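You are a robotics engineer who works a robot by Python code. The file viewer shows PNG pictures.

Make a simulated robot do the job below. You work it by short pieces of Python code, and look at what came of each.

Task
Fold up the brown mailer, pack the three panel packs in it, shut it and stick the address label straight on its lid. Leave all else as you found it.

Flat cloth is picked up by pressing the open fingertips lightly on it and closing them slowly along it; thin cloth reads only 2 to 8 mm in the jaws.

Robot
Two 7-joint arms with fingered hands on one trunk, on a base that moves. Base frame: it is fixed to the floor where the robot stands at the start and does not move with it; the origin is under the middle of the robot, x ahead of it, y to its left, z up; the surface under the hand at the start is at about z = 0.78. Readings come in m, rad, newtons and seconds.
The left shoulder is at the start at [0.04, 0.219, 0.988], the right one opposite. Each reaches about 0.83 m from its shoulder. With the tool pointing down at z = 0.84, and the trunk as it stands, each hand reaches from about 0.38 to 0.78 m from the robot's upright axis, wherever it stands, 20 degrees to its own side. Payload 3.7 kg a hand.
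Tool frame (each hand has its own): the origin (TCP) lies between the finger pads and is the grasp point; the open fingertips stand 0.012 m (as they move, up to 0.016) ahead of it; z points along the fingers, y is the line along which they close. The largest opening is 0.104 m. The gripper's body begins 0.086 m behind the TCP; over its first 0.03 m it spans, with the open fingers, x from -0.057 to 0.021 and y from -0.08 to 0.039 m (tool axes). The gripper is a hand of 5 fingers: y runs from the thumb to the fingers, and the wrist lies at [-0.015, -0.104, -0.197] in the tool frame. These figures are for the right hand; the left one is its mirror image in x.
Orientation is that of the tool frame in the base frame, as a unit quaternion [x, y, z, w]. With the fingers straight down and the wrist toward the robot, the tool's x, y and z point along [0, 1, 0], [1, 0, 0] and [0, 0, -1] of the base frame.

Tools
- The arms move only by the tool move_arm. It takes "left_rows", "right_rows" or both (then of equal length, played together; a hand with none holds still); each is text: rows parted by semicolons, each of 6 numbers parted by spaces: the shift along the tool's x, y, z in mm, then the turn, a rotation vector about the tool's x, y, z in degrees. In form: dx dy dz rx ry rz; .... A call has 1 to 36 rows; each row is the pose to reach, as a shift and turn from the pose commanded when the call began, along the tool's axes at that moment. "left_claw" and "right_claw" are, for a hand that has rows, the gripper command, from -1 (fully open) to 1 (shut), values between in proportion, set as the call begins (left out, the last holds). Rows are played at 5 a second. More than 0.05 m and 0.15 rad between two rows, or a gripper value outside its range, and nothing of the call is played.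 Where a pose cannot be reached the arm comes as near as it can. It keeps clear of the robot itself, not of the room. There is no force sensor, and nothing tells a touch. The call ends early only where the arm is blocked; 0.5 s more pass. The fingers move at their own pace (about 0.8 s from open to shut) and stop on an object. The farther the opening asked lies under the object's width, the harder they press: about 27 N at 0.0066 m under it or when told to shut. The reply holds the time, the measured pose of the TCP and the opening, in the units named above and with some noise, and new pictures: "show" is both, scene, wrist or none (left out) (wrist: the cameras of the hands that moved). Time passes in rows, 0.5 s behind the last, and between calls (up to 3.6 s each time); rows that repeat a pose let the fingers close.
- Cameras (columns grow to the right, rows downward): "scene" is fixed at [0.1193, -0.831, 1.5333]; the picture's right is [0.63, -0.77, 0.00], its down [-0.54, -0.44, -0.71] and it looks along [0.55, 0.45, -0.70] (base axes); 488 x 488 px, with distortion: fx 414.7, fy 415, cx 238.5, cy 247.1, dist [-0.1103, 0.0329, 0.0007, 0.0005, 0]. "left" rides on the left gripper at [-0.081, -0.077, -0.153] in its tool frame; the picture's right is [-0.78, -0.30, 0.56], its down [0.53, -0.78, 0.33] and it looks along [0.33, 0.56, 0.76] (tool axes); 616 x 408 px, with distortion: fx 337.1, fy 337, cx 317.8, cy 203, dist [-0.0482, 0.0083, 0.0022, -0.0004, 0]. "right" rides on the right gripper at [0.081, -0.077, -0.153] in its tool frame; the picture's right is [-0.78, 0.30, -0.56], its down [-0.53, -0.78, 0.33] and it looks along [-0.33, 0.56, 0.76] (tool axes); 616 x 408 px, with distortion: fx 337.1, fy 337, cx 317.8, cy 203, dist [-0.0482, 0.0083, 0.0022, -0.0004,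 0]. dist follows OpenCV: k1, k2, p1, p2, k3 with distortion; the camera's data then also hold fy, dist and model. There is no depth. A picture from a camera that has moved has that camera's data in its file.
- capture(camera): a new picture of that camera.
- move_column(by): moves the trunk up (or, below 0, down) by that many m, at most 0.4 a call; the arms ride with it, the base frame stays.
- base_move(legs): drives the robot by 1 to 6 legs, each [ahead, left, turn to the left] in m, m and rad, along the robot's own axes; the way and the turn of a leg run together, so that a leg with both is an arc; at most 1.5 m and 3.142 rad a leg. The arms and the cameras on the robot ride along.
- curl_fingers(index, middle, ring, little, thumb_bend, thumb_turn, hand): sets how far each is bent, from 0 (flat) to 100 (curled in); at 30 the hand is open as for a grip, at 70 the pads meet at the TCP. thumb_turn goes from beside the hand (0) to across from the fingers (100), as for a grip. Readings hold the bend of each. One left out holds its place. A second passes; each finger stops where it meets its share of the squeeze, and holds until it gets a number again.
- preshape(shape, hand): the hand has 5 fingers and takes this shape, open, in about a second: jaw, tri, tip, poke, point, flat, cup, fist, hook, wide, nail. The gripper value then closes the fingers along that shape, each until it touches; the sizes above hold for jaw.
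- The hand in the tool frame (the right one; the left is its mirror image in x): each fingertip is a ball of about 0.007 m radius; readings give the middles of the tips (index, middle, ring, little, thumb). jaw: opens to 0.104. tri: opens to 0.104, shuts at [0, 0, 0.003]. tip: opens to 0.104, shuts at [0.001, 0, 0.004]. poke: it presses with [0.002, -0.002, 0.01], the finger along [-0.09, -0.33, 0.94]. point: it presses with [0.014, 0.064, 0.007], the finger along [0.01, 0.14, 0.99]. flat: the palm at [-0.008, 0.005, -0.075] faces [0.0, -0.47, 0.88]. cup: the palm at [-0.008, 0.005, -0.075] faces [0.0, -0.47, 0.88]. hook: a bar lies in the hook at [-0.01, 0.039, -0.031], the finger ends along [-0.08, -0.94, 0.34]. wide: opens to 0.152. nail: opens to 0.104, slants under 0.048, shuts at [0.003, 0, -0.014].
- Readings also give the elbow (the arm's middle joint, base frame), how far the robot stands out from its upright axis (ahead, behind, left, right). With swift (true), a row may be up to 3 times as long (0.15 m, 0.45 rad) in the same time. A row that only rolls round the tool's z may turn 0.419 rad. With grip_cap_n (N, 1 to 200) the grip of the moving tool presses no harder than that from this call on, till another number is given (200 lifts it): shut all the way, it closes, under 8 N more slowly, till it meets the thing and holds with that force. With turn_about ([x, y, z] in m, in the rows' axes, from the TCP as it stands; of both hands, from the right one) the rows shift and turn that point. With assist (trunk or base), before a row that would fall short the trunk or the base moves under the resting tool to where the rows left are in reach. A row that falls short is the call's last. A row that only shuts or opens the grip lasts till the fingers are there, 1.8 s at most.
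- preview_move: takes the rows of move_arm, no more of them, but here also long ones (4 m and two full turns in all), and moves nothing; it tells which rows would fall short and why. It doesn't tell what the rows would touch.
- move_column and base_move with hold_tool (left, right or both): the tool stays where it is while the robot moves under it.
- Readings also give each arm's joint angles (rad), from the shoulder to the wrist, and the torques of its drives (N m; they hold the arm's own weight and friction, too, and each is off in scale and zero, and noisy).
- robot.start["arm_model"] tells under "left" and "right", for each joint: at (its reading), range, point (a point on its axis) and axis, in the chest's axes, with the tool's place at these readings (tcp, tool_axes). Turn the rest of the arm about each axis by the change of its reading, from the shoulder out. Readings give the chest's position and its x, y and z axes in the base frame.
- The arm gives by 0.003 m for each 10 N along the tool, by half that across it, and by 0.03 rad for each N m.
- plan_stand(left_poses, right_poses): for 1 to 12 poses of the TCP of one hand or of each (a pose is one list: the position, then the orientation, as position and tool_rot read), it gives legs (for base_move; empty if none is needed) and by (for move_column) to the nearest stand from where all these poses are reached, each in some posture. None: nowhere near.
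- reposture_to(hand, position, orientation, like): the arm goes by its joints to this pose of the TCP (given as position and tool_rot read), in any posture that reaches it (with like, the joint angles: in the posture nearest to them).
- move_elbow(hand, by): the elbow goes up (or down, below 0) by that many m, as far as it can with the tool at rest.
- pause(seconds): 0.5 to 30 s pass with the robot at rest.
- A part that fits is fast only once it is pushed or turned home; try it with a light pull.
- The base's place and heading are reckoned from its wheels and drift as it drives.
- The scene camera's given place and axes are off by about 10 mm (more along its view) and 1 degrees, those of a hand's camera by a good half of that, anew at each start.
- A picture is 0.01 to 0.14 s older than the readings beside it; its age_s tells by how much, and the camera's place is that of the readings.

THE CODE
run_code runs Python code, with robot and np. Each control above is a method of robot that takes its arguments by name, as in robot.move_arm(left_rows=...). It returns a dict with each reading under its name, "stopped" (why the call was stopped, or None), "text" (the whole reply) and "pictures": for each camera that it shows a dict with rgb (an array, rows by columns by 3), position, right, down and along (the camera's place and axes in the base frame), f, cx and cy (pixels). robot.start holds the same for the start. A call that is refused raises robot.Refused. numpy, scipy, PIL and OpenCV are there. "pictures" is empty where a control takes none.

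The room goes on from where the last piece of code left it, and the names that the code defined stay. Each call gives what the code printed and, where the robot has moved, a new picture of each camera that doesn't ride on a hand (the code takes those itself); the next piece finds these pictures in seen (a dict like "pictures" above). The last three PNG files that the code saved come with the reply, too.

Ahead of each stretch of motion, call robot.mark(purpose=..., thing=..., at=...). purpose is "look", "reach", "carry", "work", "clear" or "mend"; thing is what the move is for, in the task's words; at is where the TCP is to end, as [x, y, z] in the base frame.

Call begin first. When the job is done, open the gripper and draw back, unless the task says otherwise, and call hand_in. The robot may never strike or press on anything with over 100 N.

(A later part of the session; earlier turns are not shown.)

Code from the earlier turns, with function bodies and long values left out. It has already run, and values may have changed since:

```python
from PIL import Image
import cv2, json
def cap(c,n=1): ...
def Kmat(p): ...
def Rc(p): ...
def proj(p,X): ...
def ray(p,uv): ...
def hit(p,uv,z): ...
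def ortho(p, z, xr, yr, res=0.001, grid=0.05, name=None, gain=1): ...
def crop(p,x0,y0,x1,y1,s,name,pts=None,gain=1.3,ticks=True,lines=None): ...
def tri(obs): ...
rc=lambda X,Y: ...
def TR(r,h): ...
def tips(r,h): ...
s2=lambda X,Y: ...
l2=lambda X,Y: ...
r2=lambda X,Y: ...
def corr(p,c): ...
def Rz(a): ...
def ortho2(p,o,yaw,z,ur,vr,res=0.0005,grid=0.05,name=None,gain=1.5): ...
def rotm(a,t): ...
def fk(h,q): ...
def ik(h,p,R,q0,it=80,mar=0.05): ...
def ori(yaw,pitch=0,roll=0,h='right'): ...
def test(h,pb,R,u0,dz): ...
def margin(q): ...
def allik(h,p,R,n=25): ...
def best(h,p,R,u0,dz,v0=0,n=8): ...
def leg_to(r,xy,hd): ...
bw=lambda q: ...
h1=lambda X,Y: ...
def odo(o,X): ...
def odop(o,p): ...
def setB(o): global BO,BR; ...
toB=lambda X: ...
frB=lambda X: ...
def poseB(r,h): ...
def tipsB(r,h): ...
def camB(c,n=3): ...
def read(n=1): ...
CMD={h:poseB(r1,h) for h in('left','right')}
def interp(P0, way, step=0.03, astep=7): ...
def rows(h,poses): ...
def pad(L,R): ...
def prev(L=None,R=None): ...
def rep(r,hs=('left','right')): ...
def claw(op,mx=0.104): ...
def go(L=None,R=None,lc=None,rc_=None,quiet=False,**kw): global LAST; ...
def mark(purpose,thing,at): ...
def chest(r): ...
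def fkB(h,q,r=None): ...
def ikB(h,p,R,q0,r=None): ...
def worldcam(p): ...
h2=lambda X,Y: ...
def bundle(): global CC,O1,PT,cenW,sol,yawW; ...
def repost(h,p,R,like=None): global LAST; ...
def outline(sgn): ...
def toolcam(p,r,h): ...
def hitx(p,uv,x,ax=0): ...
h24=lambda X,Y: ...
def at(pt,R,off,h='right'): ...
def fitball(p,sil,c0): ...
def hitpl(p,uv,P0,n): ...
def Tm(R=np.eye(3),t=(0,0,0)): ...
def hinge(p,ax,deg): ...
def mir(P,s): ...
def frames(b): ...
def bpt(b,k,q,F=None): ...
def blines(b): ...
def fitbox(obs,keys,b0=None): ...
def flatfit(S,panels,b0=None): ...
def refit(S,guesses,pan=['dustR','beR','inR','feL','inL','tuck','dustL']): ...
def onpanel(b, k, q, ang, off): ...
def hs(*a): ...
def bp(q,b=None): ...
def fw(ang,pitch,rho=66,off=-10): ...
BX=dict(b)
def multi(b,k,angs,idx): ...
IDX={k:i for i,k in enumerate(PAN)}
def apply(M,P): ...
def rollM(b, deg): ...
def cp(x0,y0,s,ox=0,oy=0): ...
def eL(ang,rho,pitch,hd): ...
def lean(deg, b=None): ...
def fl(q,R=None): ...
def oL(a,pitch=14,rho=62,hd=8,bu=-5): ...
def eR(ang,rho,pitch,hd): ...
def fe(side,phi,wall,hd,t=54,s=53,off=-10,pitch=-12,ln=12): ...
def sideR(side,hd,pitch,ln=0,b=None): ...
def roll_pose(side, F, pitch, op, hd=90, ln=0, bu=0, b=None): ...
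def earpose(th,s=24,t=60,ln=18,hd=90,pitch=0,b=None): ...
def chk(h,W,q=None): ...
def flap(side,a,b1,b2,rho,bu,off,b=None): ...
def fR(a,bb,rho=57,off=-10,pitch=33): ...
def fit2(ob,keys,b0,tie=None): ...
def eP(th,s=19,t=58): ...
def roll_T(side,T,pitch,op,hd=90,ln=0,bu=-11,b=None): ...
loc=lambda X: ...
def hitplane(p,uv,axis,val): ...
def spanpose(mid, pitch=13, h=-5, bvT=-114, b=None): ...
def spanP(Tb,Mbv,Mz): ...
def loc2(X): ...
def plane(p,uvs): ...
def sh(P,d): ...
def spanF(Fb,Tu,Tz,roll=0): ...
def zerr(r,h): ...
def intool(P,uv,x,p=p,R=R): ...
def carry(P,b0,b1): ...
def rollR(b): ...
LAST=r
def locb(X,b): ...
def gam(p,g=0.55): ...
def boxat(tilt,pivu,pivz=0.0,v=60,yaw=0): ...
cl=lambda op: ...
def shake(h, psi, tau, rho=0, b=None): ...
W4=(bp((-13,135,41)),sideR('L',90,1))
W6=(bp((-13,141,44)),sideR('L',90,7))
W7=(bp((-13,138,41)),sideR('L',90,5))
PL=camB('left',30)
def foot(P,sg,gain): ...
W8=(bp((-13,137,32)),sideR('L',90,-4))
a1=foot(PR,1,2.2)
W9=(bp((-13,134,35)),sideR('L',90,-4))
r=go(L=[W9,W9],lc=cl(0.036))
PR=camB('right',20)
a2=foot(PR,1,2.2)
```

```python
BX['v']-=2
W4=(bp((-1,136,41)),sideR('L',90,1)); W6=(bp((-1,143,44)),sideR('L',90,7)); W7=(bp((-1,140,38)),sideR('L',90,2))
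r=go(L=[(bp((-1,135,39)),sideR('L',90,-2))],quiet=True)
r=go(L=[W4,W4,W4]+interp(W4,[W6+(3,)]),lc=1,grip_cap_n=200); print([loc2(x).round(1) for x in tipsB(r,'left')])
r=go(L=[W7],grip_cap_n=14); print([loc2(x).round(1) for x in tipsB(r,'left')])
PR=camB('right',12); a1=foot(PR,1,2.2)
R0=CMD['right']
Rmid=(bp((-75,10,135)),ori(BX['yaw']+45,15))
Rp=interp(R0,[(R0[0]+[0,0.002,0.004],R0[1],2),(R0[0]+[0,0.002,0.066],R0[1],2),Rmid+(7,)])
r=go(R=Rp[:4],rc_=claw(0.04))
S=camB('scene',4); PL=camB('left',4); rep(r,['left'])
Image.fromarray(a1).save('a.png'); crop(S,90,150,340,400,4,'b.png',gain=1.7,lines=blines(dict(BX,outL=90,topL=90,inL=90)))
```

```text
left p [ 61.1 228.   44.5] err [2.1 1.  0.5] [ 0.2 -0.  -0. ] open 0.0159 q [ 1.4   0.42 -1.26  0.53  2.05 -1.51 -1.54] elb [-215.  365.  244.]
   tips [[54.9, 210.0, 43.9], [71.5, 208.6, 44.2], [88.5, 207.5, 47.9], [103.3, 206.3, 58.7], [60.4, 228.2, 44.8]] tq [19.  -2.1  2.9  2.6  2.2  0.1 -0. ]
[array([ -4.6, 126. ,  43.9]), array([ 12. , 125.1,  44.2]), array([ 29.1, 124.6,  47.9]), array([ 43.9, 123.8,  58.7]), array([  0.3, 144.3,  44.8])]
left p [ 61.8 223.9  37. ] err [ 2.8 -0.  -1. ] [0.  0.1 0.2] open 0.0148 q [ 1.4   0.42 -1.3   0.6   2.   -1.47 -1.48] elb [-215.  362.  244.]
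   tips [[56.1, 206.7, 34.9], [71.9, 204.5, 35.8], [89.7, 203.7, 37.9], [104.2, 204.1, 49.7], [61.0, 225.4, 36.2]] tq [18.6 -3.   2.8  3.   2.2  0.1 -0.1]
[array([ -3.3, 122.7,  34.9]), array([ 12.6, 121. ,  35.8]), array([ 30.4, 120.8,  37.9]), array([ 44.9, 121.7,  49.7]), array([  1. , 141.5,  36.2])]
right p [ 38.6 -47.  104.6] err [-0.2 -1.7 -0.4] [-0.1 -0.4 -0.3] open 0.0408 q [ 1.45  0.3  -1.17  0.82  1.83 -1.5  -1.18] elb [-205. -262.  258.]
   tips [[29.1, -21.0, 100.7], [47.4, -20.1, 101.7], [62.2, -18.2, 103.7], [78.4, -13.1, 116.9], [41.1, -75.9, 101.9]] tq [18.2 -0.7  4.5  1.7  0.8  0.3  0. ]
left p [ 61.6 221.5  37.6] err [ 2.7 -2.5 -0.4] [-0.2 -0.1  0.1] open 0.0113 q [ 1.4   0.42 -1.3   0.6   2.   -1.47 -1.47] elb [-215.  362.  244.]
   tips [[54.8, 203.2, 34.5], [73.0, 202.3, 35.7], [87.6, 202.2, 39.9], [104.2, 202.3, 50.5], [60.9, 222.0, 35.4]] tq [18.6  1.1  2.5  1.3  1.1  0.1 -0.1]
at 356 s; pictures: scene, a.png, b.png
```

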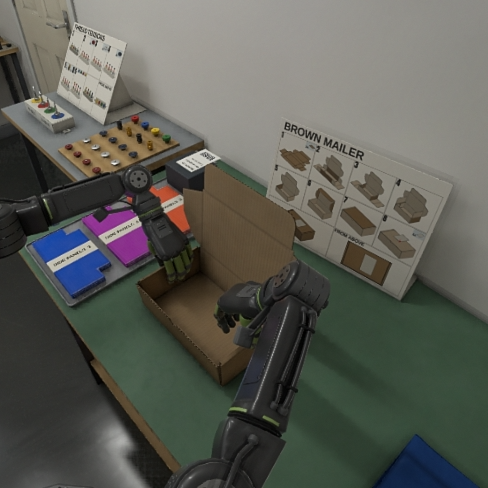

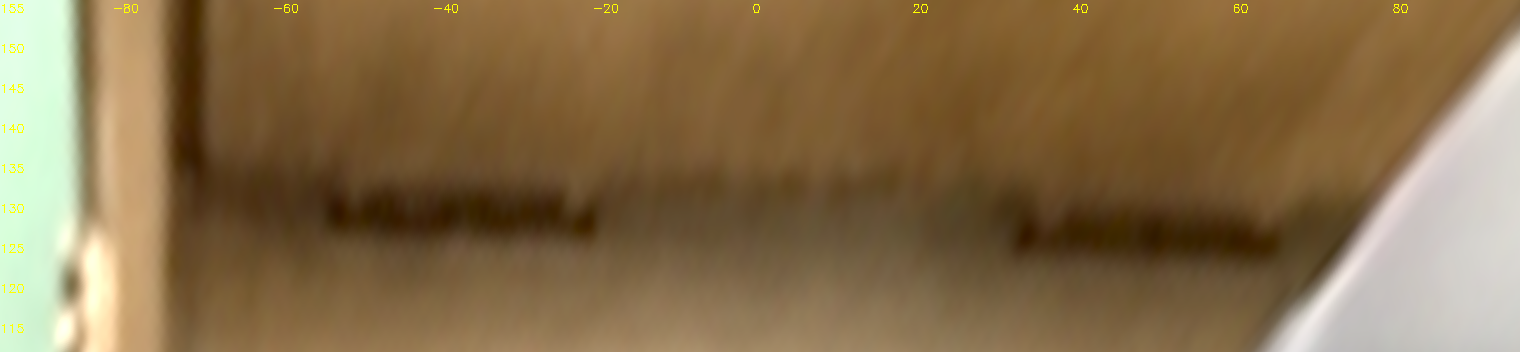

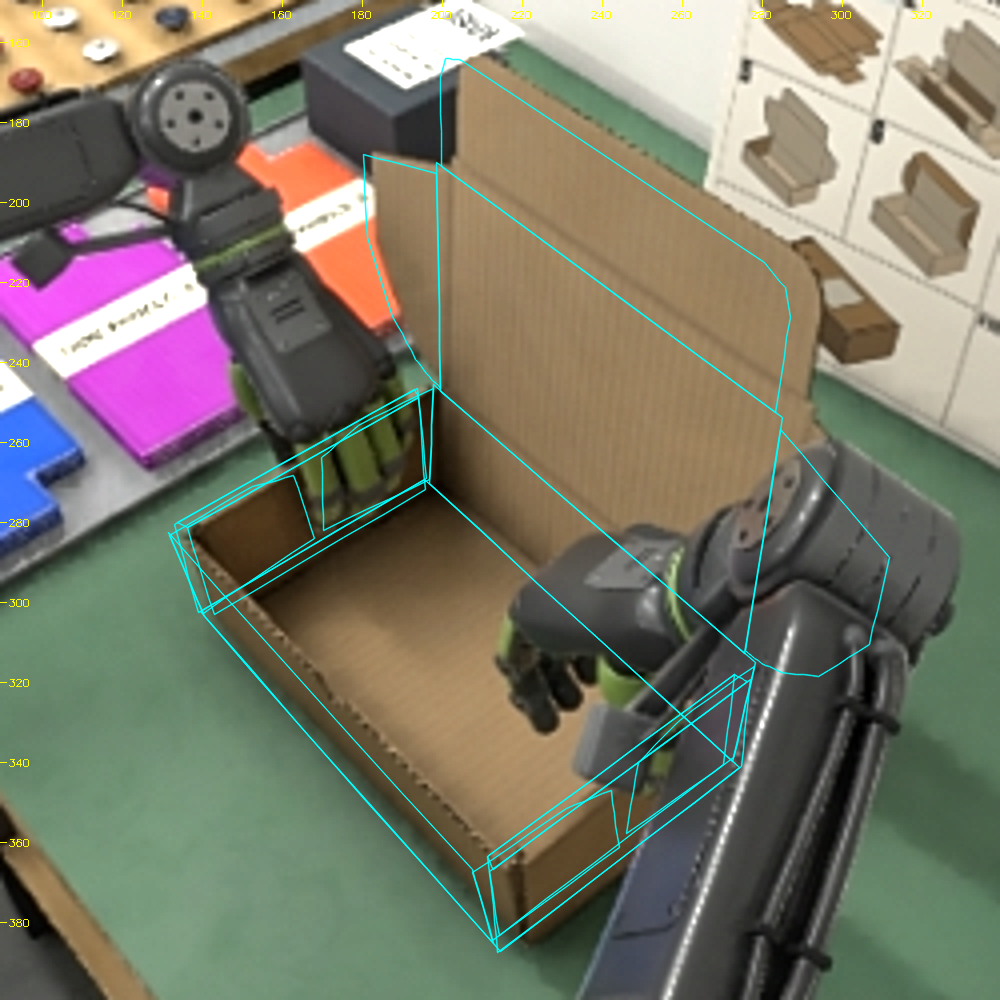

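```python
PR=camB('right',6); PL=camB('left',6); S=camB('scene',8)
crop(PL,100,0,500,408,2.6,'a.png',gain=1.6,lines=[blines(dict(BX,u=68,yaw=0,outL=90,topL=90,inL=90))[IDX[k]] for k in ('front','outL','base')])
crop(PR,150,0,616,408,2.4,'b.png',gain=1.6,lines=[blines(dict(BX,u=68,yaw=0,outL=90,topL=90,inL=90))[IDX[k]] for k in ('front','outR','base','inL')])
```

```text
at 356 s; pictures: a.png, b.png
```

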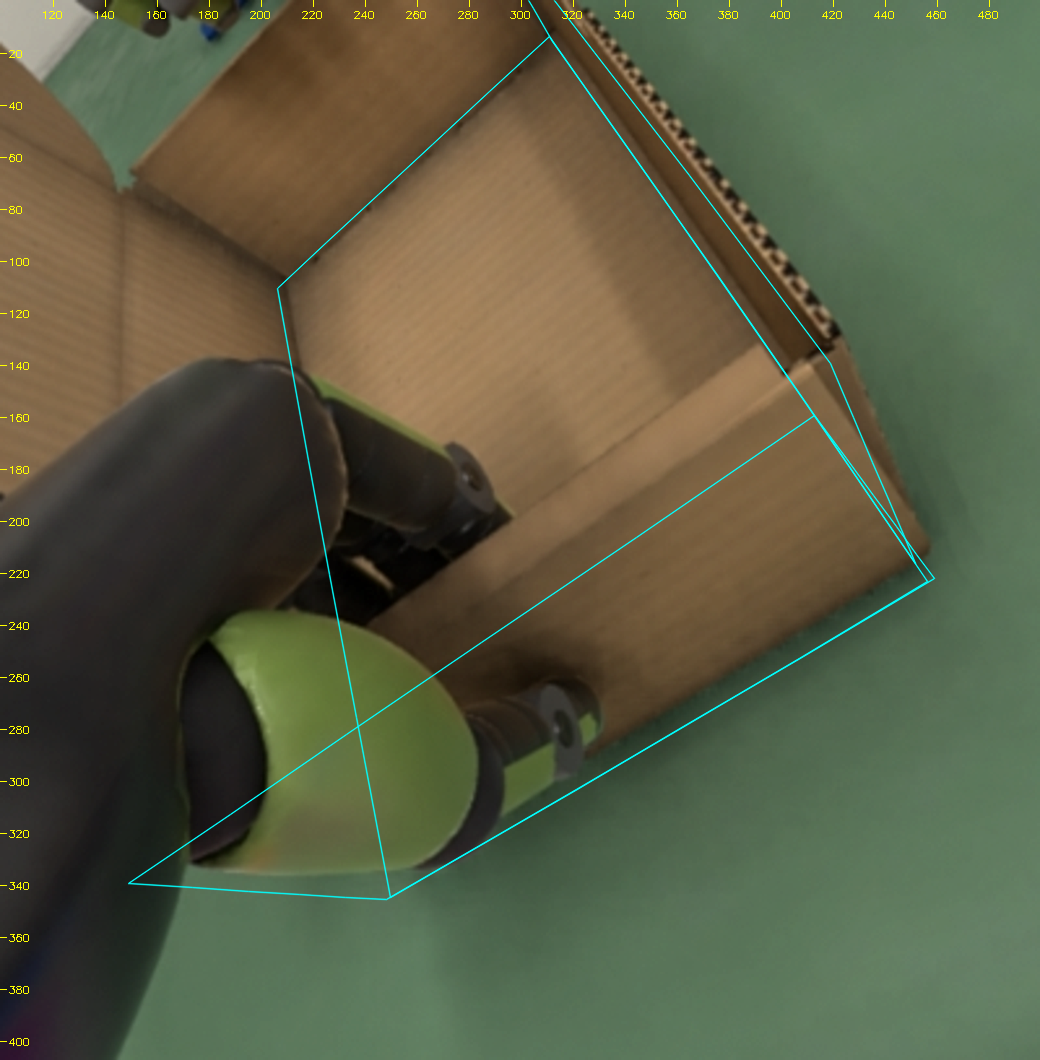

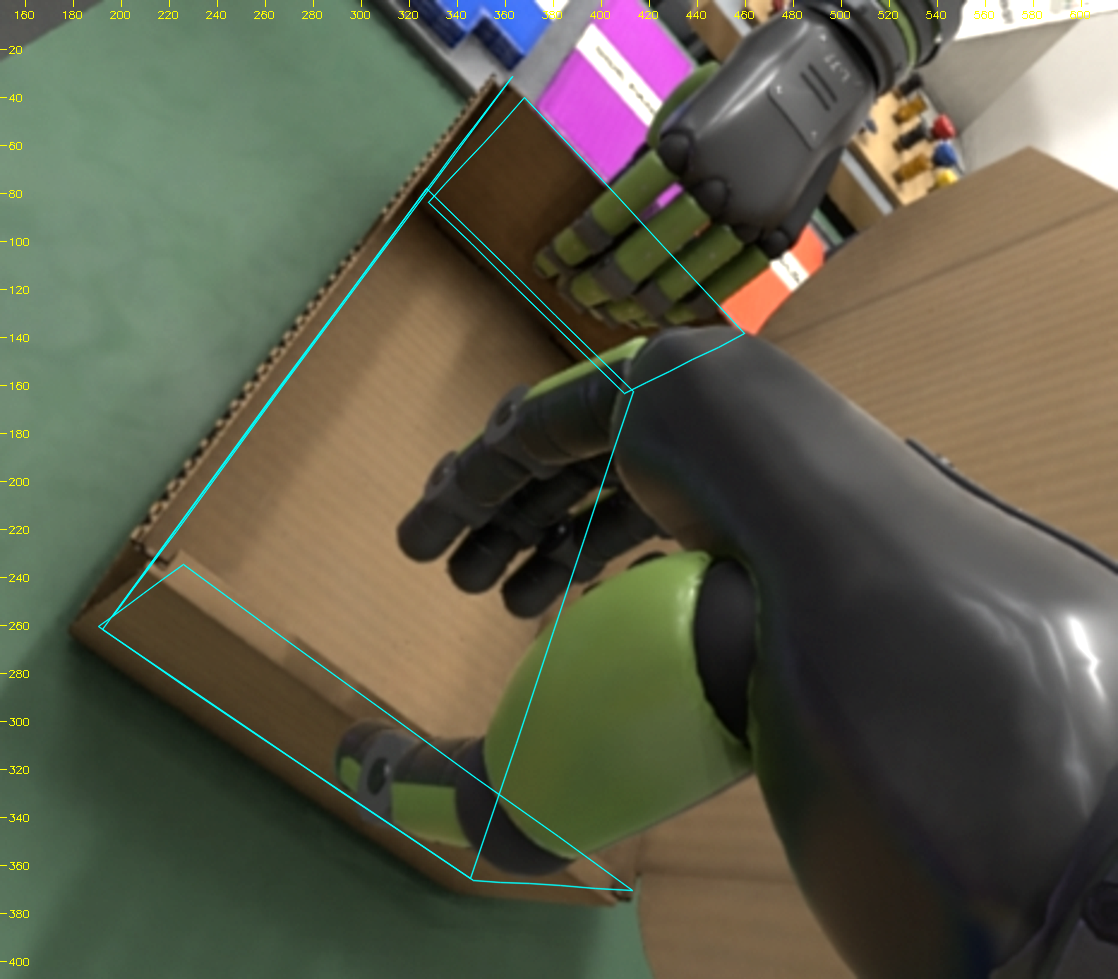

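```python
lb=cp(100,0,2.6); rb=cp(150,0,2.4); fa=cp(90,150,4)
X,res=tri([(PL,lb(762,346)),(PR,rb(512,90))]); print('inner corner',X*1000,res)
X2,res=tri([(PL,lb(840,335)),(PR,rb(494,78))]); print('front corner',X2*1000,res)
ob=[(PL,'outL',(-82,139,-2),lb(931,549)),(PL,'base',(79,-130,0),lb(288,281)),(PL,'lid',(158.5,-126.5,0),lb(124,194)),(PL,'front',(-158.5,134,-1),lb(835,335)),(PR,'outR',(-82,-139,-2),rb(69,629)),(PR,'front',(-158.5,-134,-1),rb(135,537)),(PR,'front',(-158.5,134,-1),rb(496,80)),(PR,'outR',(82,-215,-2),rb(617,902)),(S,'dustL',(286,196,0),fa(371,152)),(S,'outR',(-82,-139,-2),fa(526,941))]
b=fit2(ob,['u','v','yaw','front','back'],dict(BX,u=66,v=80,yaw=1,outL=90,topL=90,inL=90,lid=0)); BX.update(b)
print(loc2(X),loc2(X2),[loc2(x).round(1) for x in tipsB(LAST,'left')])
PK=np.array([0.002,-0.002,0.01])
Rk=ori(BX['yaw']+15,22)
Hk=at(bp((-64,131,100)),Rk,PK)
R0=CMD['right']
Rp=interp(R0,[(bp((-60,-40,130)),ori(BX['yaw']+60,10),5),(bp((-75,80,120)),ori(BX['yaw']+25,20),5),Hk+(2,)])
chk('right',Rp[1::2]); prev(R=Rp)
```

```text
inner corner [-14.977 208.351  78.234] [array([ 3.3, -2.1]), array([1.1, 1. ])]
front corner [-24.588 212.042  74.01 ] [array([ 1.7, -1.2]), array([0.5, 0.6])]
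{'u': 63.8, 'v': 78.4, 'yaw': -0.5, 'front': 84.8, 'back': 84.9} res [2.9, 4.4, 0.1, 0.2, -1.7, -1.7, -0.3, -2.3, 0.5, 2.1, 3.9, -2.5, 3.0, -2.3, -1.4, 3.1, 0.3, 0.4, 0.5, 2.5]
[-80.042 129.186  78.234] [-89.688 132.785  74.01 ] [array([-10.2, 124.7,  34.5]), array([  8. , 124. ,  35.7]), array([ 22.6, 124.1,  39.9]), array([ 39.2, 124.3,  50.5]), array([ -4.3, 143.6,  35.4])]
[ 25. -12. 115.] [ 1.4   0.4  -1.17  1.15  1.76 -1.26 -0.78] e 0.0000 m 0.74 elb [-217. -293.  244.]
[ 11.  22. 125.] [ 1.39  0.47 -1.22  1.42  1.59 -1.05 -0.32] e 0.0000 m 0.87 elb [-225. -312.  242.]
[  1.  63. 128.] [ 1.41  0.46 -1.31  1.6   1.24 -0.92  0.23] e 0.0001 m 0.86 elb [-223. -307.  247.]
[ -5. 111. 124.] [ 1.4   0.33 -1.36  1.69  0.82 -1.02  0.77] e 0.0001 m 0.74 elb [-210. -271.  240.]
[-10. 159. 120.] [ 1.37  0.14 -1.4   1.66  0.5  -1.24  1.14] e 0.0000 m 0.54 elb [-201. -210.  227.]
[ -0. 208. 110.] [ 1.35 -0.08 -1.43  1.45  0.35 -1.36  1.29] e 0.0000 m 0.32 elb [-204. -138.  222.]
every row is in reach
right fingertips at the last pose, as now bent (base frame): [[0.49, -0.275, 0.899], [0.491, -0.292, 0.9], [0.493, -0.308, 0.903], [0.492, -0.324, 0.916], [0.438, -0.287, 0.879]]
at 356 s; pictures: scene
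```

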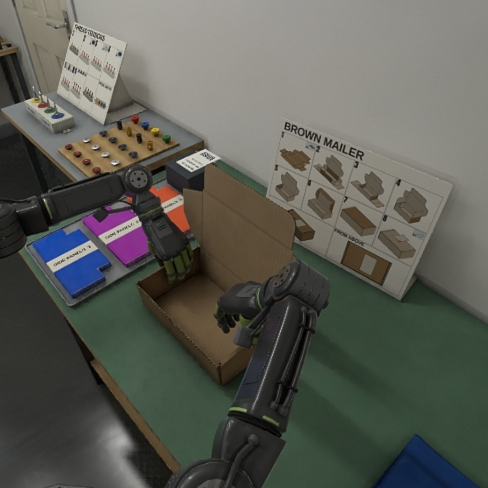

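```python
mark('work','mailer left side wall',Hk[0]-[0,0,0.025])
r=robot.preshape(shape='poke',hand='right'); LAST=r; print(r['right_fingertips'])
Hk=at(bp((-64,131,96)),Rk,PK); Rp[-1]=Hk
r=go(R=Rp); print([loc2(x).round(1) for x in tipsB(r,'right')]); rep(r,['left'])
PR=camB('right',6); PL=camB('left',6); S=camB('scene',6)
crop(PL,200,0,560,300,3,'a.png',gain=1.6,pts=tipsB(LAST,'right'))
crop(PR,150,0,616,408,2.4,'b.png',gain=1.6,pts=tipsB(LAST,'right'),lines=[blines(BX)[IDX[k]] for k in ('front','outL','inL')])
```

```text
[[0.0004, 0.0107, 0.0058], [-0.0093, -0.004, -0.0443], [-0.0253, -0.0065, -0.05], [-0.0376, -0.0089, -0.0542], [0.0367, 0.0392, -0.0307]]
right p [ -0.4 206.9 103.2] err [-0.1 -0.7 -2.8] [-0.1 -0.1 -0.5] open 0.0 q [ 1.4  -0.08 -1.49  1.45  0.39 -1.34  1.35] elb [-203. -142.  230.]
   tips [[-12.5, 208.6, 100.7], [-19.4, 193.2, 146.0], [-20.6, 176.2, 151.4], [-22.4, 163.3, 157.9], [-11.1, 221.0, 142.3]] tq [15.1 -1.6  5.8  0.8 -1.   0.3  0. ]
[array([-77.5, 129.5, 100.7]), array([-84.4, 114. , 146. ]), array([-85.3,  97. , 151.4]), array([-87.1,  84.1, 157.9]), array([-76.2, 141.9, 142.3])]
left p [ 61.5 223.   38.3] err [ 2.6 -1.   0.3] [-0.1  0.1  0.1] open 0.011 q [ 1.43  0.43 -1.38  0.6   2.07 -1.45 -1.48] elb [-216.  363.  245.]
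   tips [[54.7, 204.7, 35.2], [71.9, 205.1, 37.1], [88.5, 204.4, 39.8], [104.4, 205.5, 51.7], [60.8, 223.5, 36.1]] tq [18.6  0.5  2.4  0.8  1.2  0.  -0.1]
at 360 s; pictures: scene, a.png, b.png
```

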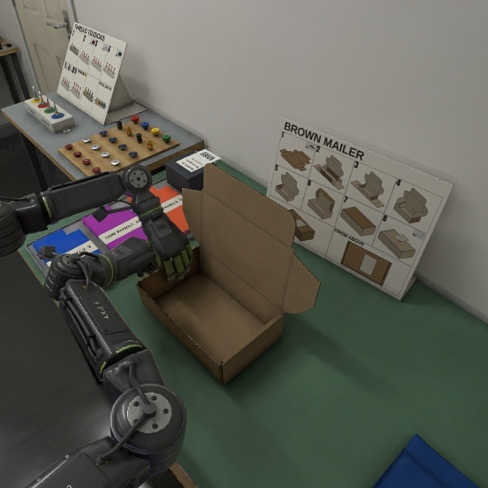

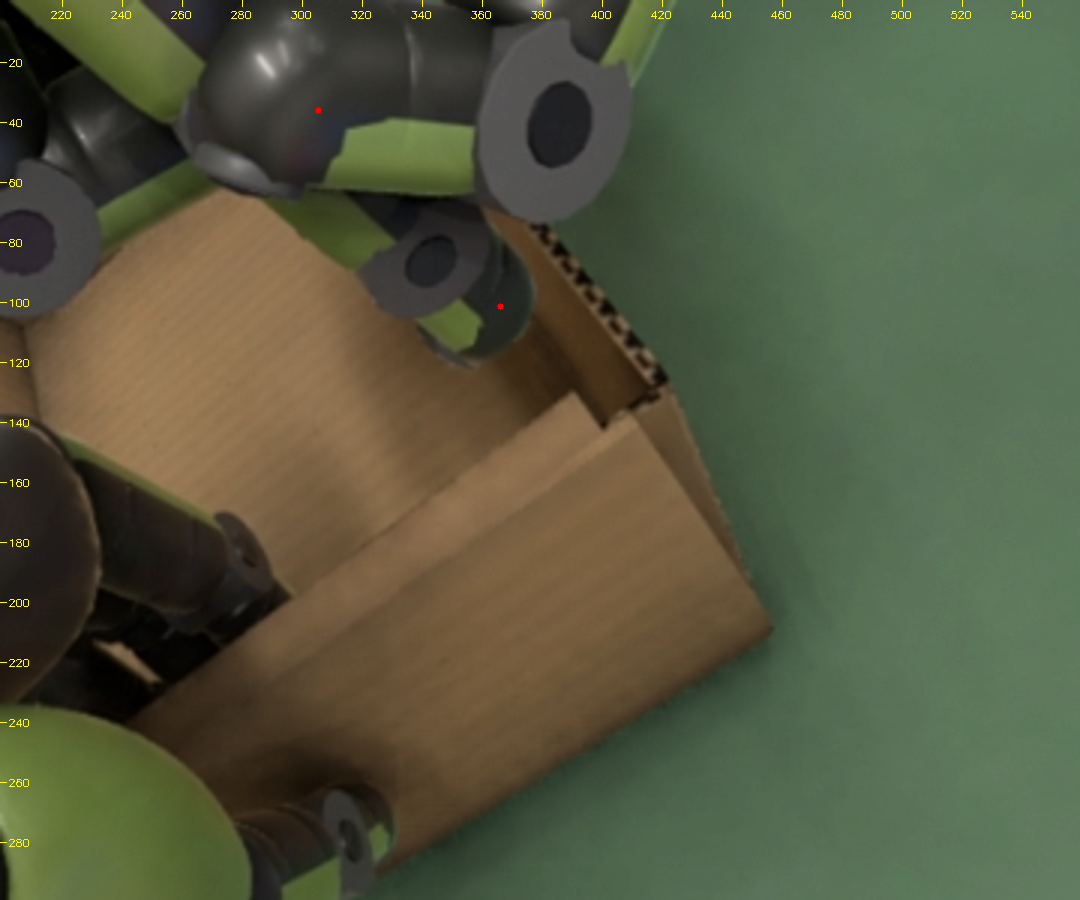

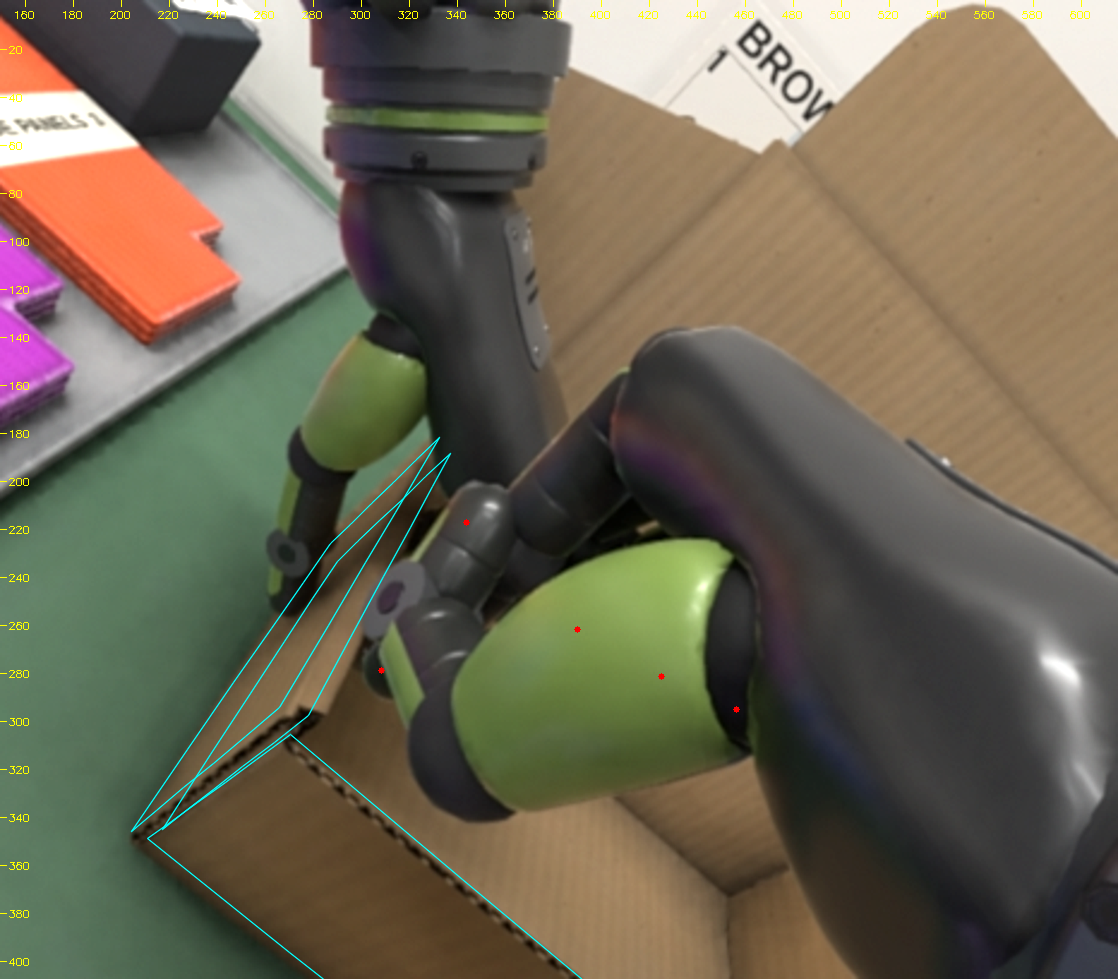

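```python
print(LAST['right_fingertips'],LAST['right_bend'])
lb=cp(200,0,3); rb=cp(150,0,2.4)
for nm,a,b_ in [('inner corner',lb(574,392),rb(327,714)),('outer corner',lb(637,417),rb(287,716)),('tip',lb(489,310),rb(385,668))]:
    X,res=tri([(PL,a),(PR,b_)]); print(nm,loc2(X).round(1),res)
crop(PR,250,220,350,330,9,'a.png',gain=2,pts=tipsB(LAST,'right'))
```

```text
[[0.0046, -0.0114, -0.0019], [-0.0088, -0.0041, -0.0478], [-0.025, -0.0069, -0.0547], [-0.0371, -0.009, -0.0626], [0.0162, 0.0083, -0.0388]] [75.0, 93.0, 95.0, 96.0, 100.0, 86.0]
inner corner [-78.3 129.5  80.4] [array([-0.4, -0.2]), array([-0.4,  0. ])]
outer corner [-83.2 136.5  76.8] [array([0.1, 0.1]), array([ 0.1, -0. ])]
tip [-76.2 128.8 100.8] [array([-0.1, -0.1]), array([-0.1,  0. ])]
at 360 s; pictures: a.png
```

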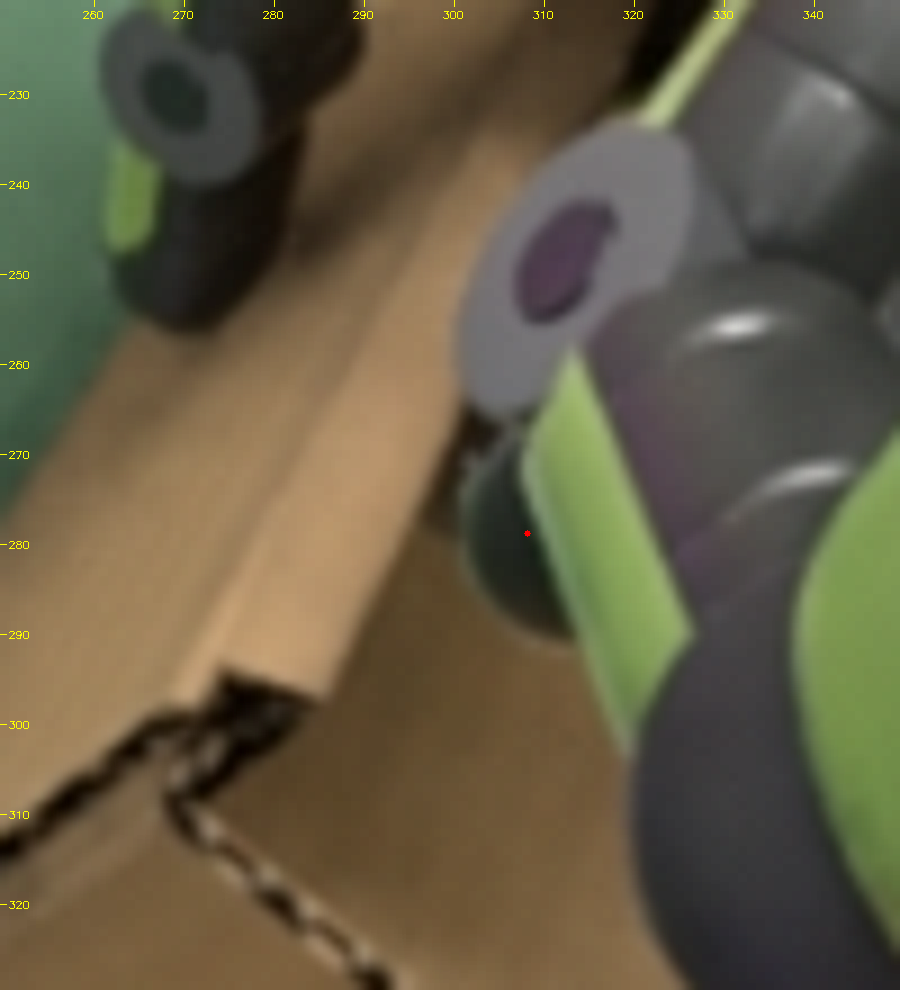

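```python
Hk=at(bp((-66,132.0,95)),Rk,PK)
r=go(R=[Hk]*3,rc_=-1); print(r['right_fingertips'][0],[loc2(x).round(1) for x in tipsB(r,'right')][0])
t=loc2(tipsB(r,'right')[0]); d=np.array([-66-t[0],131.0-t[1],0]); print(d)
if np.abs(d).max()<6:
    P1=sh(Hk,d+[0,0,87.5-t[2]]); P2=sh(P1,(0,0,-17))
    r=go(R=interp(Hk,[P1+(2,),P2+(4,)])); print(r['right_fingertips'][0],[loc2(x).round(1) for x in tipsB(r,'right')][0]); rep(r,['left'])
PR=camB('right',6); PL=camB('left',6)
Image.fromarray(hs(crop(PL,280,40,480,260,4.5,None,gain=1.6,pts=tipsB(LAST,'right')),crop(PR,240,190,380,330,7,None,gain=1.8,pts=tipsB(LAST,'right')))).save('a.png')
```

```text
right p [ -2.7 206.  102.5] err [-0.5 -2.6 -2.5] [-0.1 -0.2 -0.1] open 0.0 q [ 1.4  -0.08 -1.5   1.45  0.39 -1.35  1.35] elb [-204. -145.  233.]
   tips [[-14.8, 207.6, 100.0], [-21.7, 192.2, 145.3], [-22.7, 175.2, 150.7], [-24.5, 162.3, 157.3], [-13.4, 220.1, 141.6]] tq [15.3 -2.   6.   1.1 -0.9  0.3  0. ]
[0.0046, -0.0114, -0.0019] [-79.8 128.5 100. ]
[13.815  2.528  0.   ]
at 361 s; pictures: scene, a.png
```

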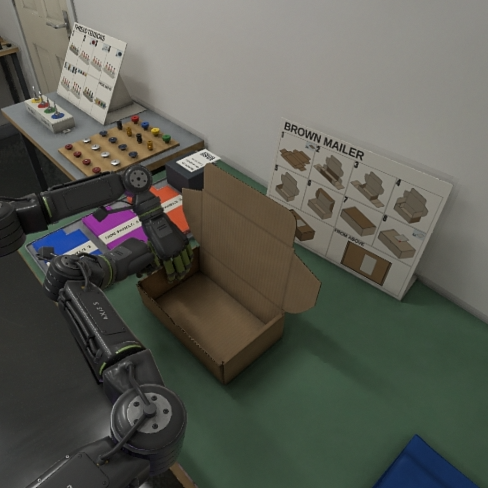

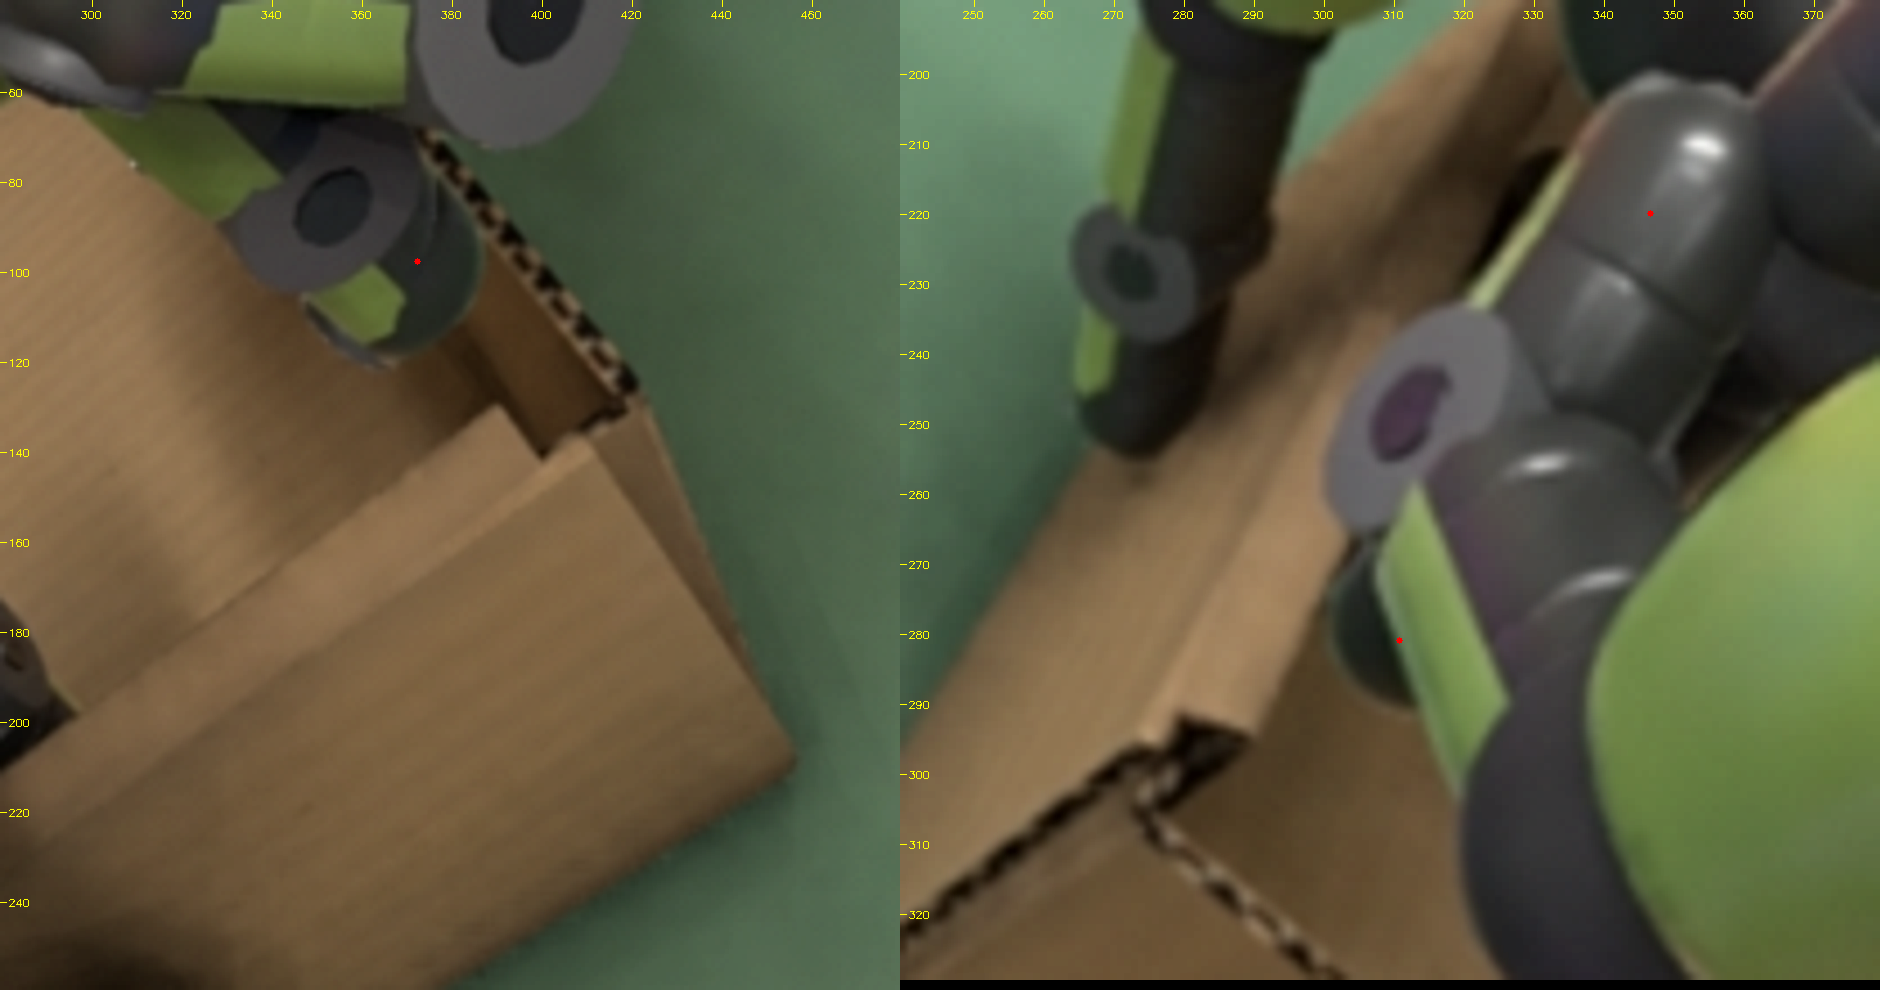

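```python
PK2=np.array([0.0046,-0.0114,-0.0019]); Rk=ori(BX['yaw']+15,31)
P0_=at(bp((-66,133.0,99)),Rk,PK2); P1=at(bp((-66,133.0,89.5)),Rk,PK2); P2=sh(P1,(0,0,-18))
r=go(R=interp(CMD['right'],[P0_+(2,),P1+(1,)])); t=loc2(tipsB(r,'right')[0]); print(t.round(1))
d=np.array([0,np.clip(130.8-t[1],-3,3),0]); P2=sh(P2,d)
if abs(t[0]+66)<5 and abs(t[1]-131)<3.5:
    r=go(R=interp(P1,[sh(P1,d+[0,0,-2])+(1,),P2+(4,)])); print(r['right_fingertips'][0],[loc2(x).round(1) for x in tipsB(r,'right')][0]); rep(r,['left'])
PR=camB('right',6); PL=camB('left',6)
Image.fromarray(hs(crop(PL,280,40,480,260,4.5,None,gain=1.6,pts=tipsB(LAST,'right')),crop(PR,240,190,380,330,7,None,gain=1.8,pts=tipsB(LAST,'right')))).save('a.png')
```

```text
right p [ 10.5 207.6  90.9] err [-0.2 -2.7 -2.8] [-0.  -0.1 -0.3] open 0.0 q [ 1.36 -0.07 -1.58  1.47  0.18 -1.29  1.48] elb [-207. -147.  218.]
   tips [[-1.0, 209.4, 86.7], [-14.7, 192.2, 129.8], [-16.5, 175.1, 134.3], [-19.2, 161.9, 140.0], [-6.0, 220.2, 128.5]] tq [15.1 -1.6  6.   0.9 -1.   0.2  0.1]
[-66.1 130.4  86.7]
right p [  8.7 210.4  87.6] err [-2.  -0.3 11.9] [ 0.4 -0.7  0.1] open 0.0 q [ 1.34 -0.07 -1.58  1.46  0.15 -1.28  1.48] elb [-209. -143.  212.]
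   tips [[-0.2, 211.9, 84.3], [-16.8, 194.5, 126.1], [-18.6, 177.3, 130.4], [-21.3, 164.1, 135.9], [-8.3, 222.6, 125.1]] tq [ 4.4  1.1 -1.7 -2.3  2.7 -0.1 -0.2]
[0.0037, -0.0088, -0.0015] [-65.3 132.9  84.3]
left p [ 61.  222.8  37.8] err [ 2.1 -1.1 -0.2] [ 0.1 -0.2  0.3] open 0.0112 q [ 1.43  0.42 -1.38  0.58  2.07 -1.46 -1.49] elb [-216.  360.  245.]
   tips [[54.3, 204.5, 34.7], [71.5, 205.0, 36.6], [87.4, 204.2, 39.1], [103.9, 205.5, 51.3], [61.5, 225.2, 35.3]] tq [19.1 -0.6  2.8  1.9  2.  -0.6 -0. ]
at 364 s; pictures: scene, a.png
```

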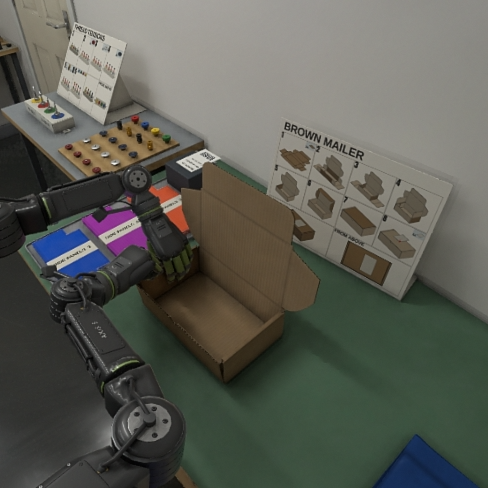

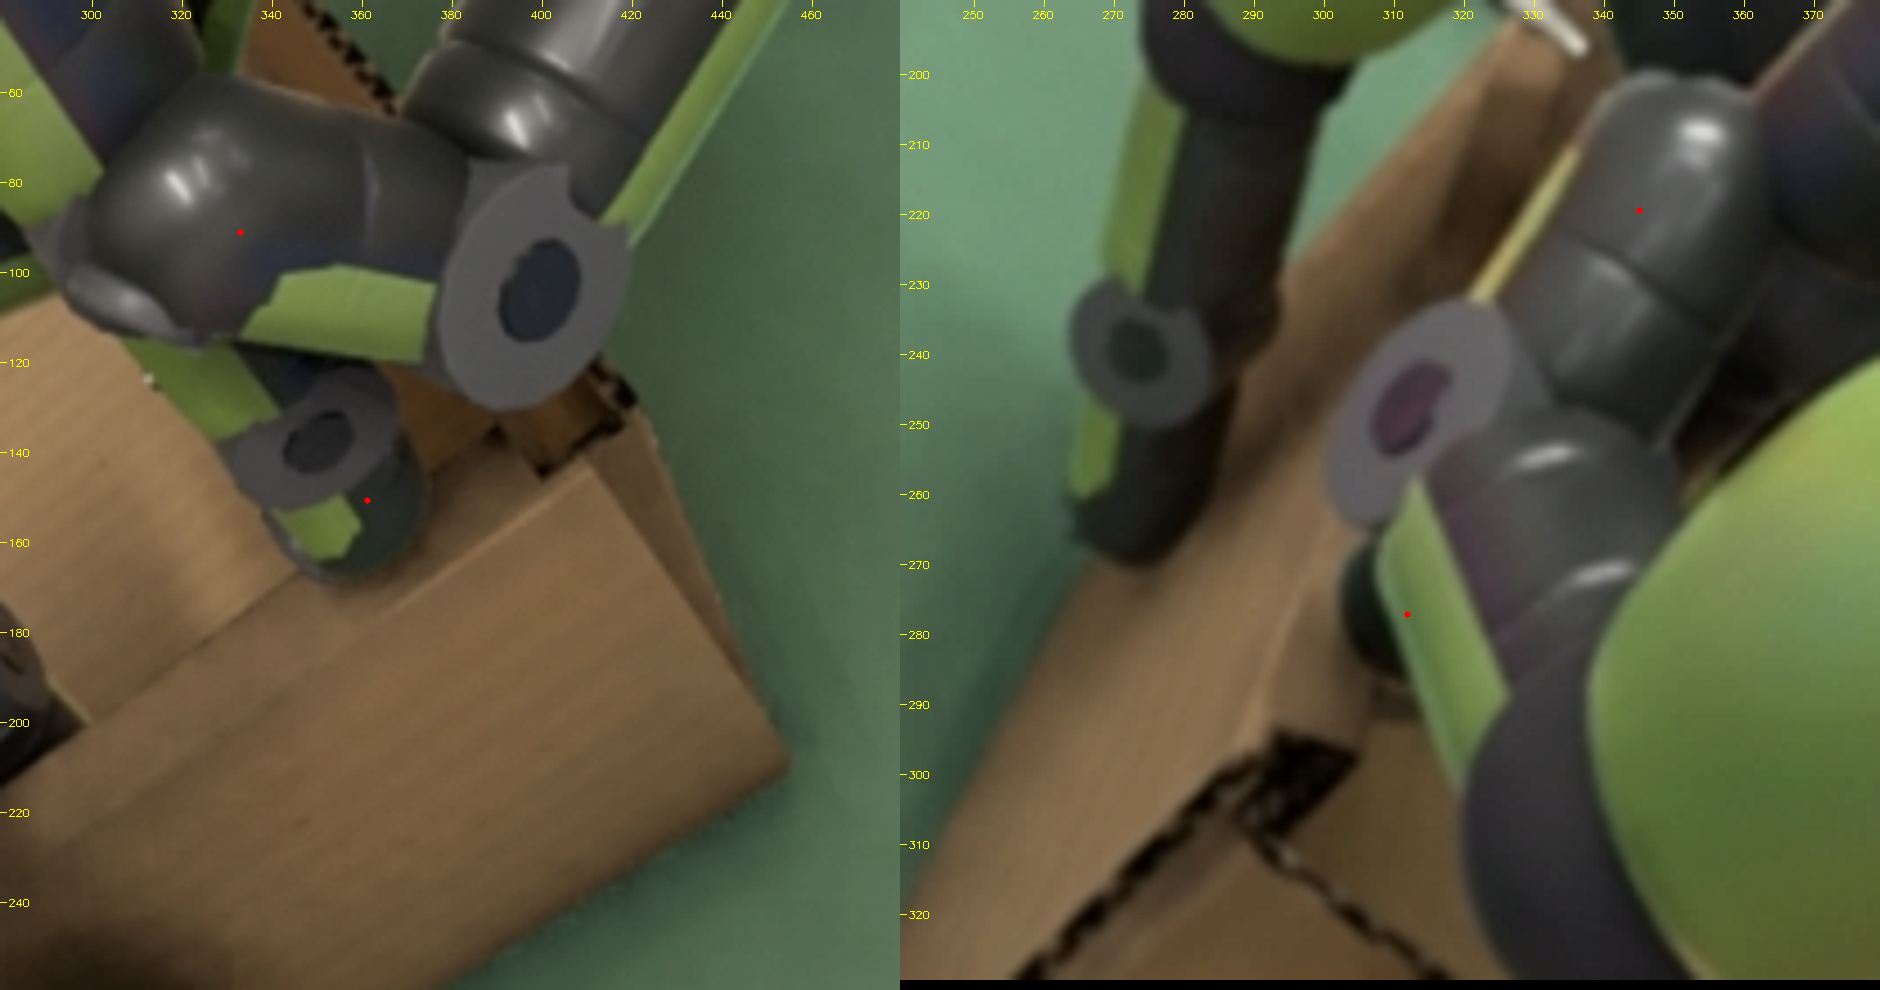

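```python
lb=cp(280,40,4.5); rb=cp(240,190,7,900)
for nm,a,b_ in [('inner corner',lb(500,427),rb(1362,752)),('strip outer',lb(543,476),rb(1277,730)),('outer corner',lb(590,462),rb(1232,760)),('tip',lb(352,502),rb(1410,612))]:
    X,res=tri([(PL,a),(PR,b_)]); print(nm,loc2(X).round(1),res)
S=camB('scene',12); crop(S,130,255,230,320,12,'a.png',gain=2.4)
```

```text
inner corner [-78.1 131.3  80.4] [array([-0.5, -0.4]), array([-0.5,  0. ])]
strip outer [-78.8 136.9  78. ] [array([-0.,  0.]), array([-0., -0.])]
outer corner [-82.8 138.4  76.8] [array([0.9, 0.8]), array([ 1., -0.])]
tip [-64.1 132.3  84.1] [array([0.6, 0.6]), array([ 0.6, -0. ])]
at 364 s; pictures: a.png
```

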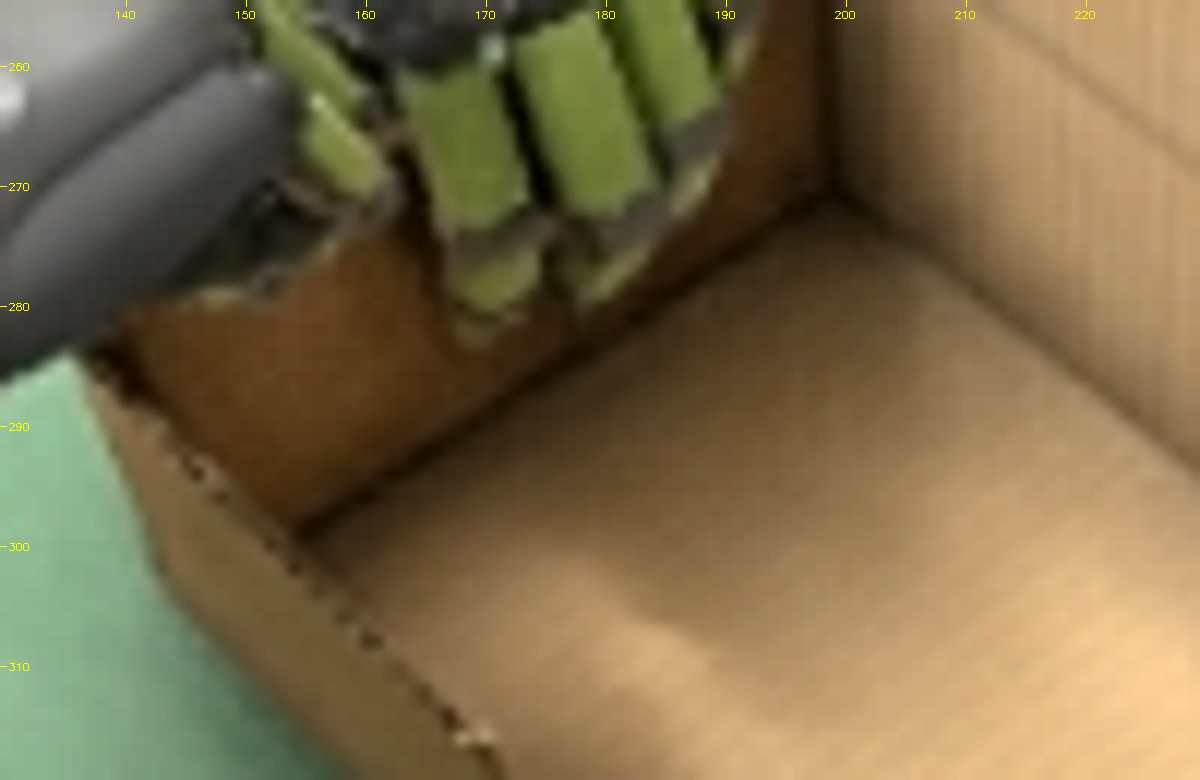

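```python
PU=at(bp((-66,132.0,89.0)),Rk,PK2)
r=go(R=interp(CMD['right'],[PU+(2,)])); print([loc2(x).round(1) for x in tipsB(r,'right')][0])
Lb=sh(CMD['left'],(0,-2,1.5))
r=go(L=[Lb,Lb,Lb],lc=cl(0.011),grip_cap_n=200); print([loc2(x).round(1) for x in tipsB(r,'left')]); rep(r,['right'])
PR=camB('right',6); PL=camB('left',6); S=camB('scene',12)
Image.fromarray(hs(crop(PL,280,40,480,260,4.5,None,gain=1.6,pts=tipsB(LAST,'right')),crop(PR,240,190,380,330,7,None,gain=1.8,pts=tipsB(LAST,'right')))).save('a.png')
crop(S,130,255,230,320,12,'b.png',gain=2.4)
```

```text
right p [ 10.1 207.2  91.7] err [-0.6 -2.  -1.5] [-0.2 -0.1 -0.4] open 0.0 q [ 1.35 -0.07 -1.57  1.47  0.17 -1.3   1.46] elb [-206. -144.  212.]
   tips [[-4.3, 208.7, 86.1], [-15.2, 192.0, 130.6], [-17.0, 174.8, 135.1], [-19.8, 161.7, 140.9], [-7.2, 219.7, 127.4]] tq [15.5 -2.2  6.   1.  -1.   0.2  0. ]
[-69.4 129.6  86.1]
left p [ 60.3 221.8  39.2] err [ 1.4 -0.1 -0.3] [-0.1 -0.1  0.1] open 0.011 q [ 1.43  0.43 -1.38  0.61  2.07 -1.45 -1.48] elb [-217.  364.  247.]
   tips [[53.0, 204.3, 34.8], [71.1, 204.1, 38.4], [86.3, 207.8, 40.0], [101.6, 207.8, 52.7], [59.6, 225.8, 35.5]] tq [18.1  1.1  2.4  0.5  1.  -0.  -0.1]
[array([-12. , 125.8,  34.8]), array([  6.1, 125.8,  38.4]), array([ 21.3, 129.6,  40. ]), array([ 36.5, 129.8,  52.7]), array([ -5.7, 147.3,  35.5])]
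right p [ 10.1 207.2  91.6] err [-0.6 -2.  -1.6] [-0.2 -0.1 -0.4] open 0.0 q [ 1.35 -0.07 -1.57  1.47  0.17 -1.3   1.46] elb [-206. -144.  212.]
   tips [[-3.4, 209.4, 87.5], [-15.2, 192.0, 130.5], [-17.0, 174.8, 135.0], [-19.8, 161.7, 140.8], [-7.2, 219.7, 127.3]] tq [15.4 -1.9  6.   1.  -1.   0.2  0.1]
at 367 s; pictures: scene, a.png, b.png
```

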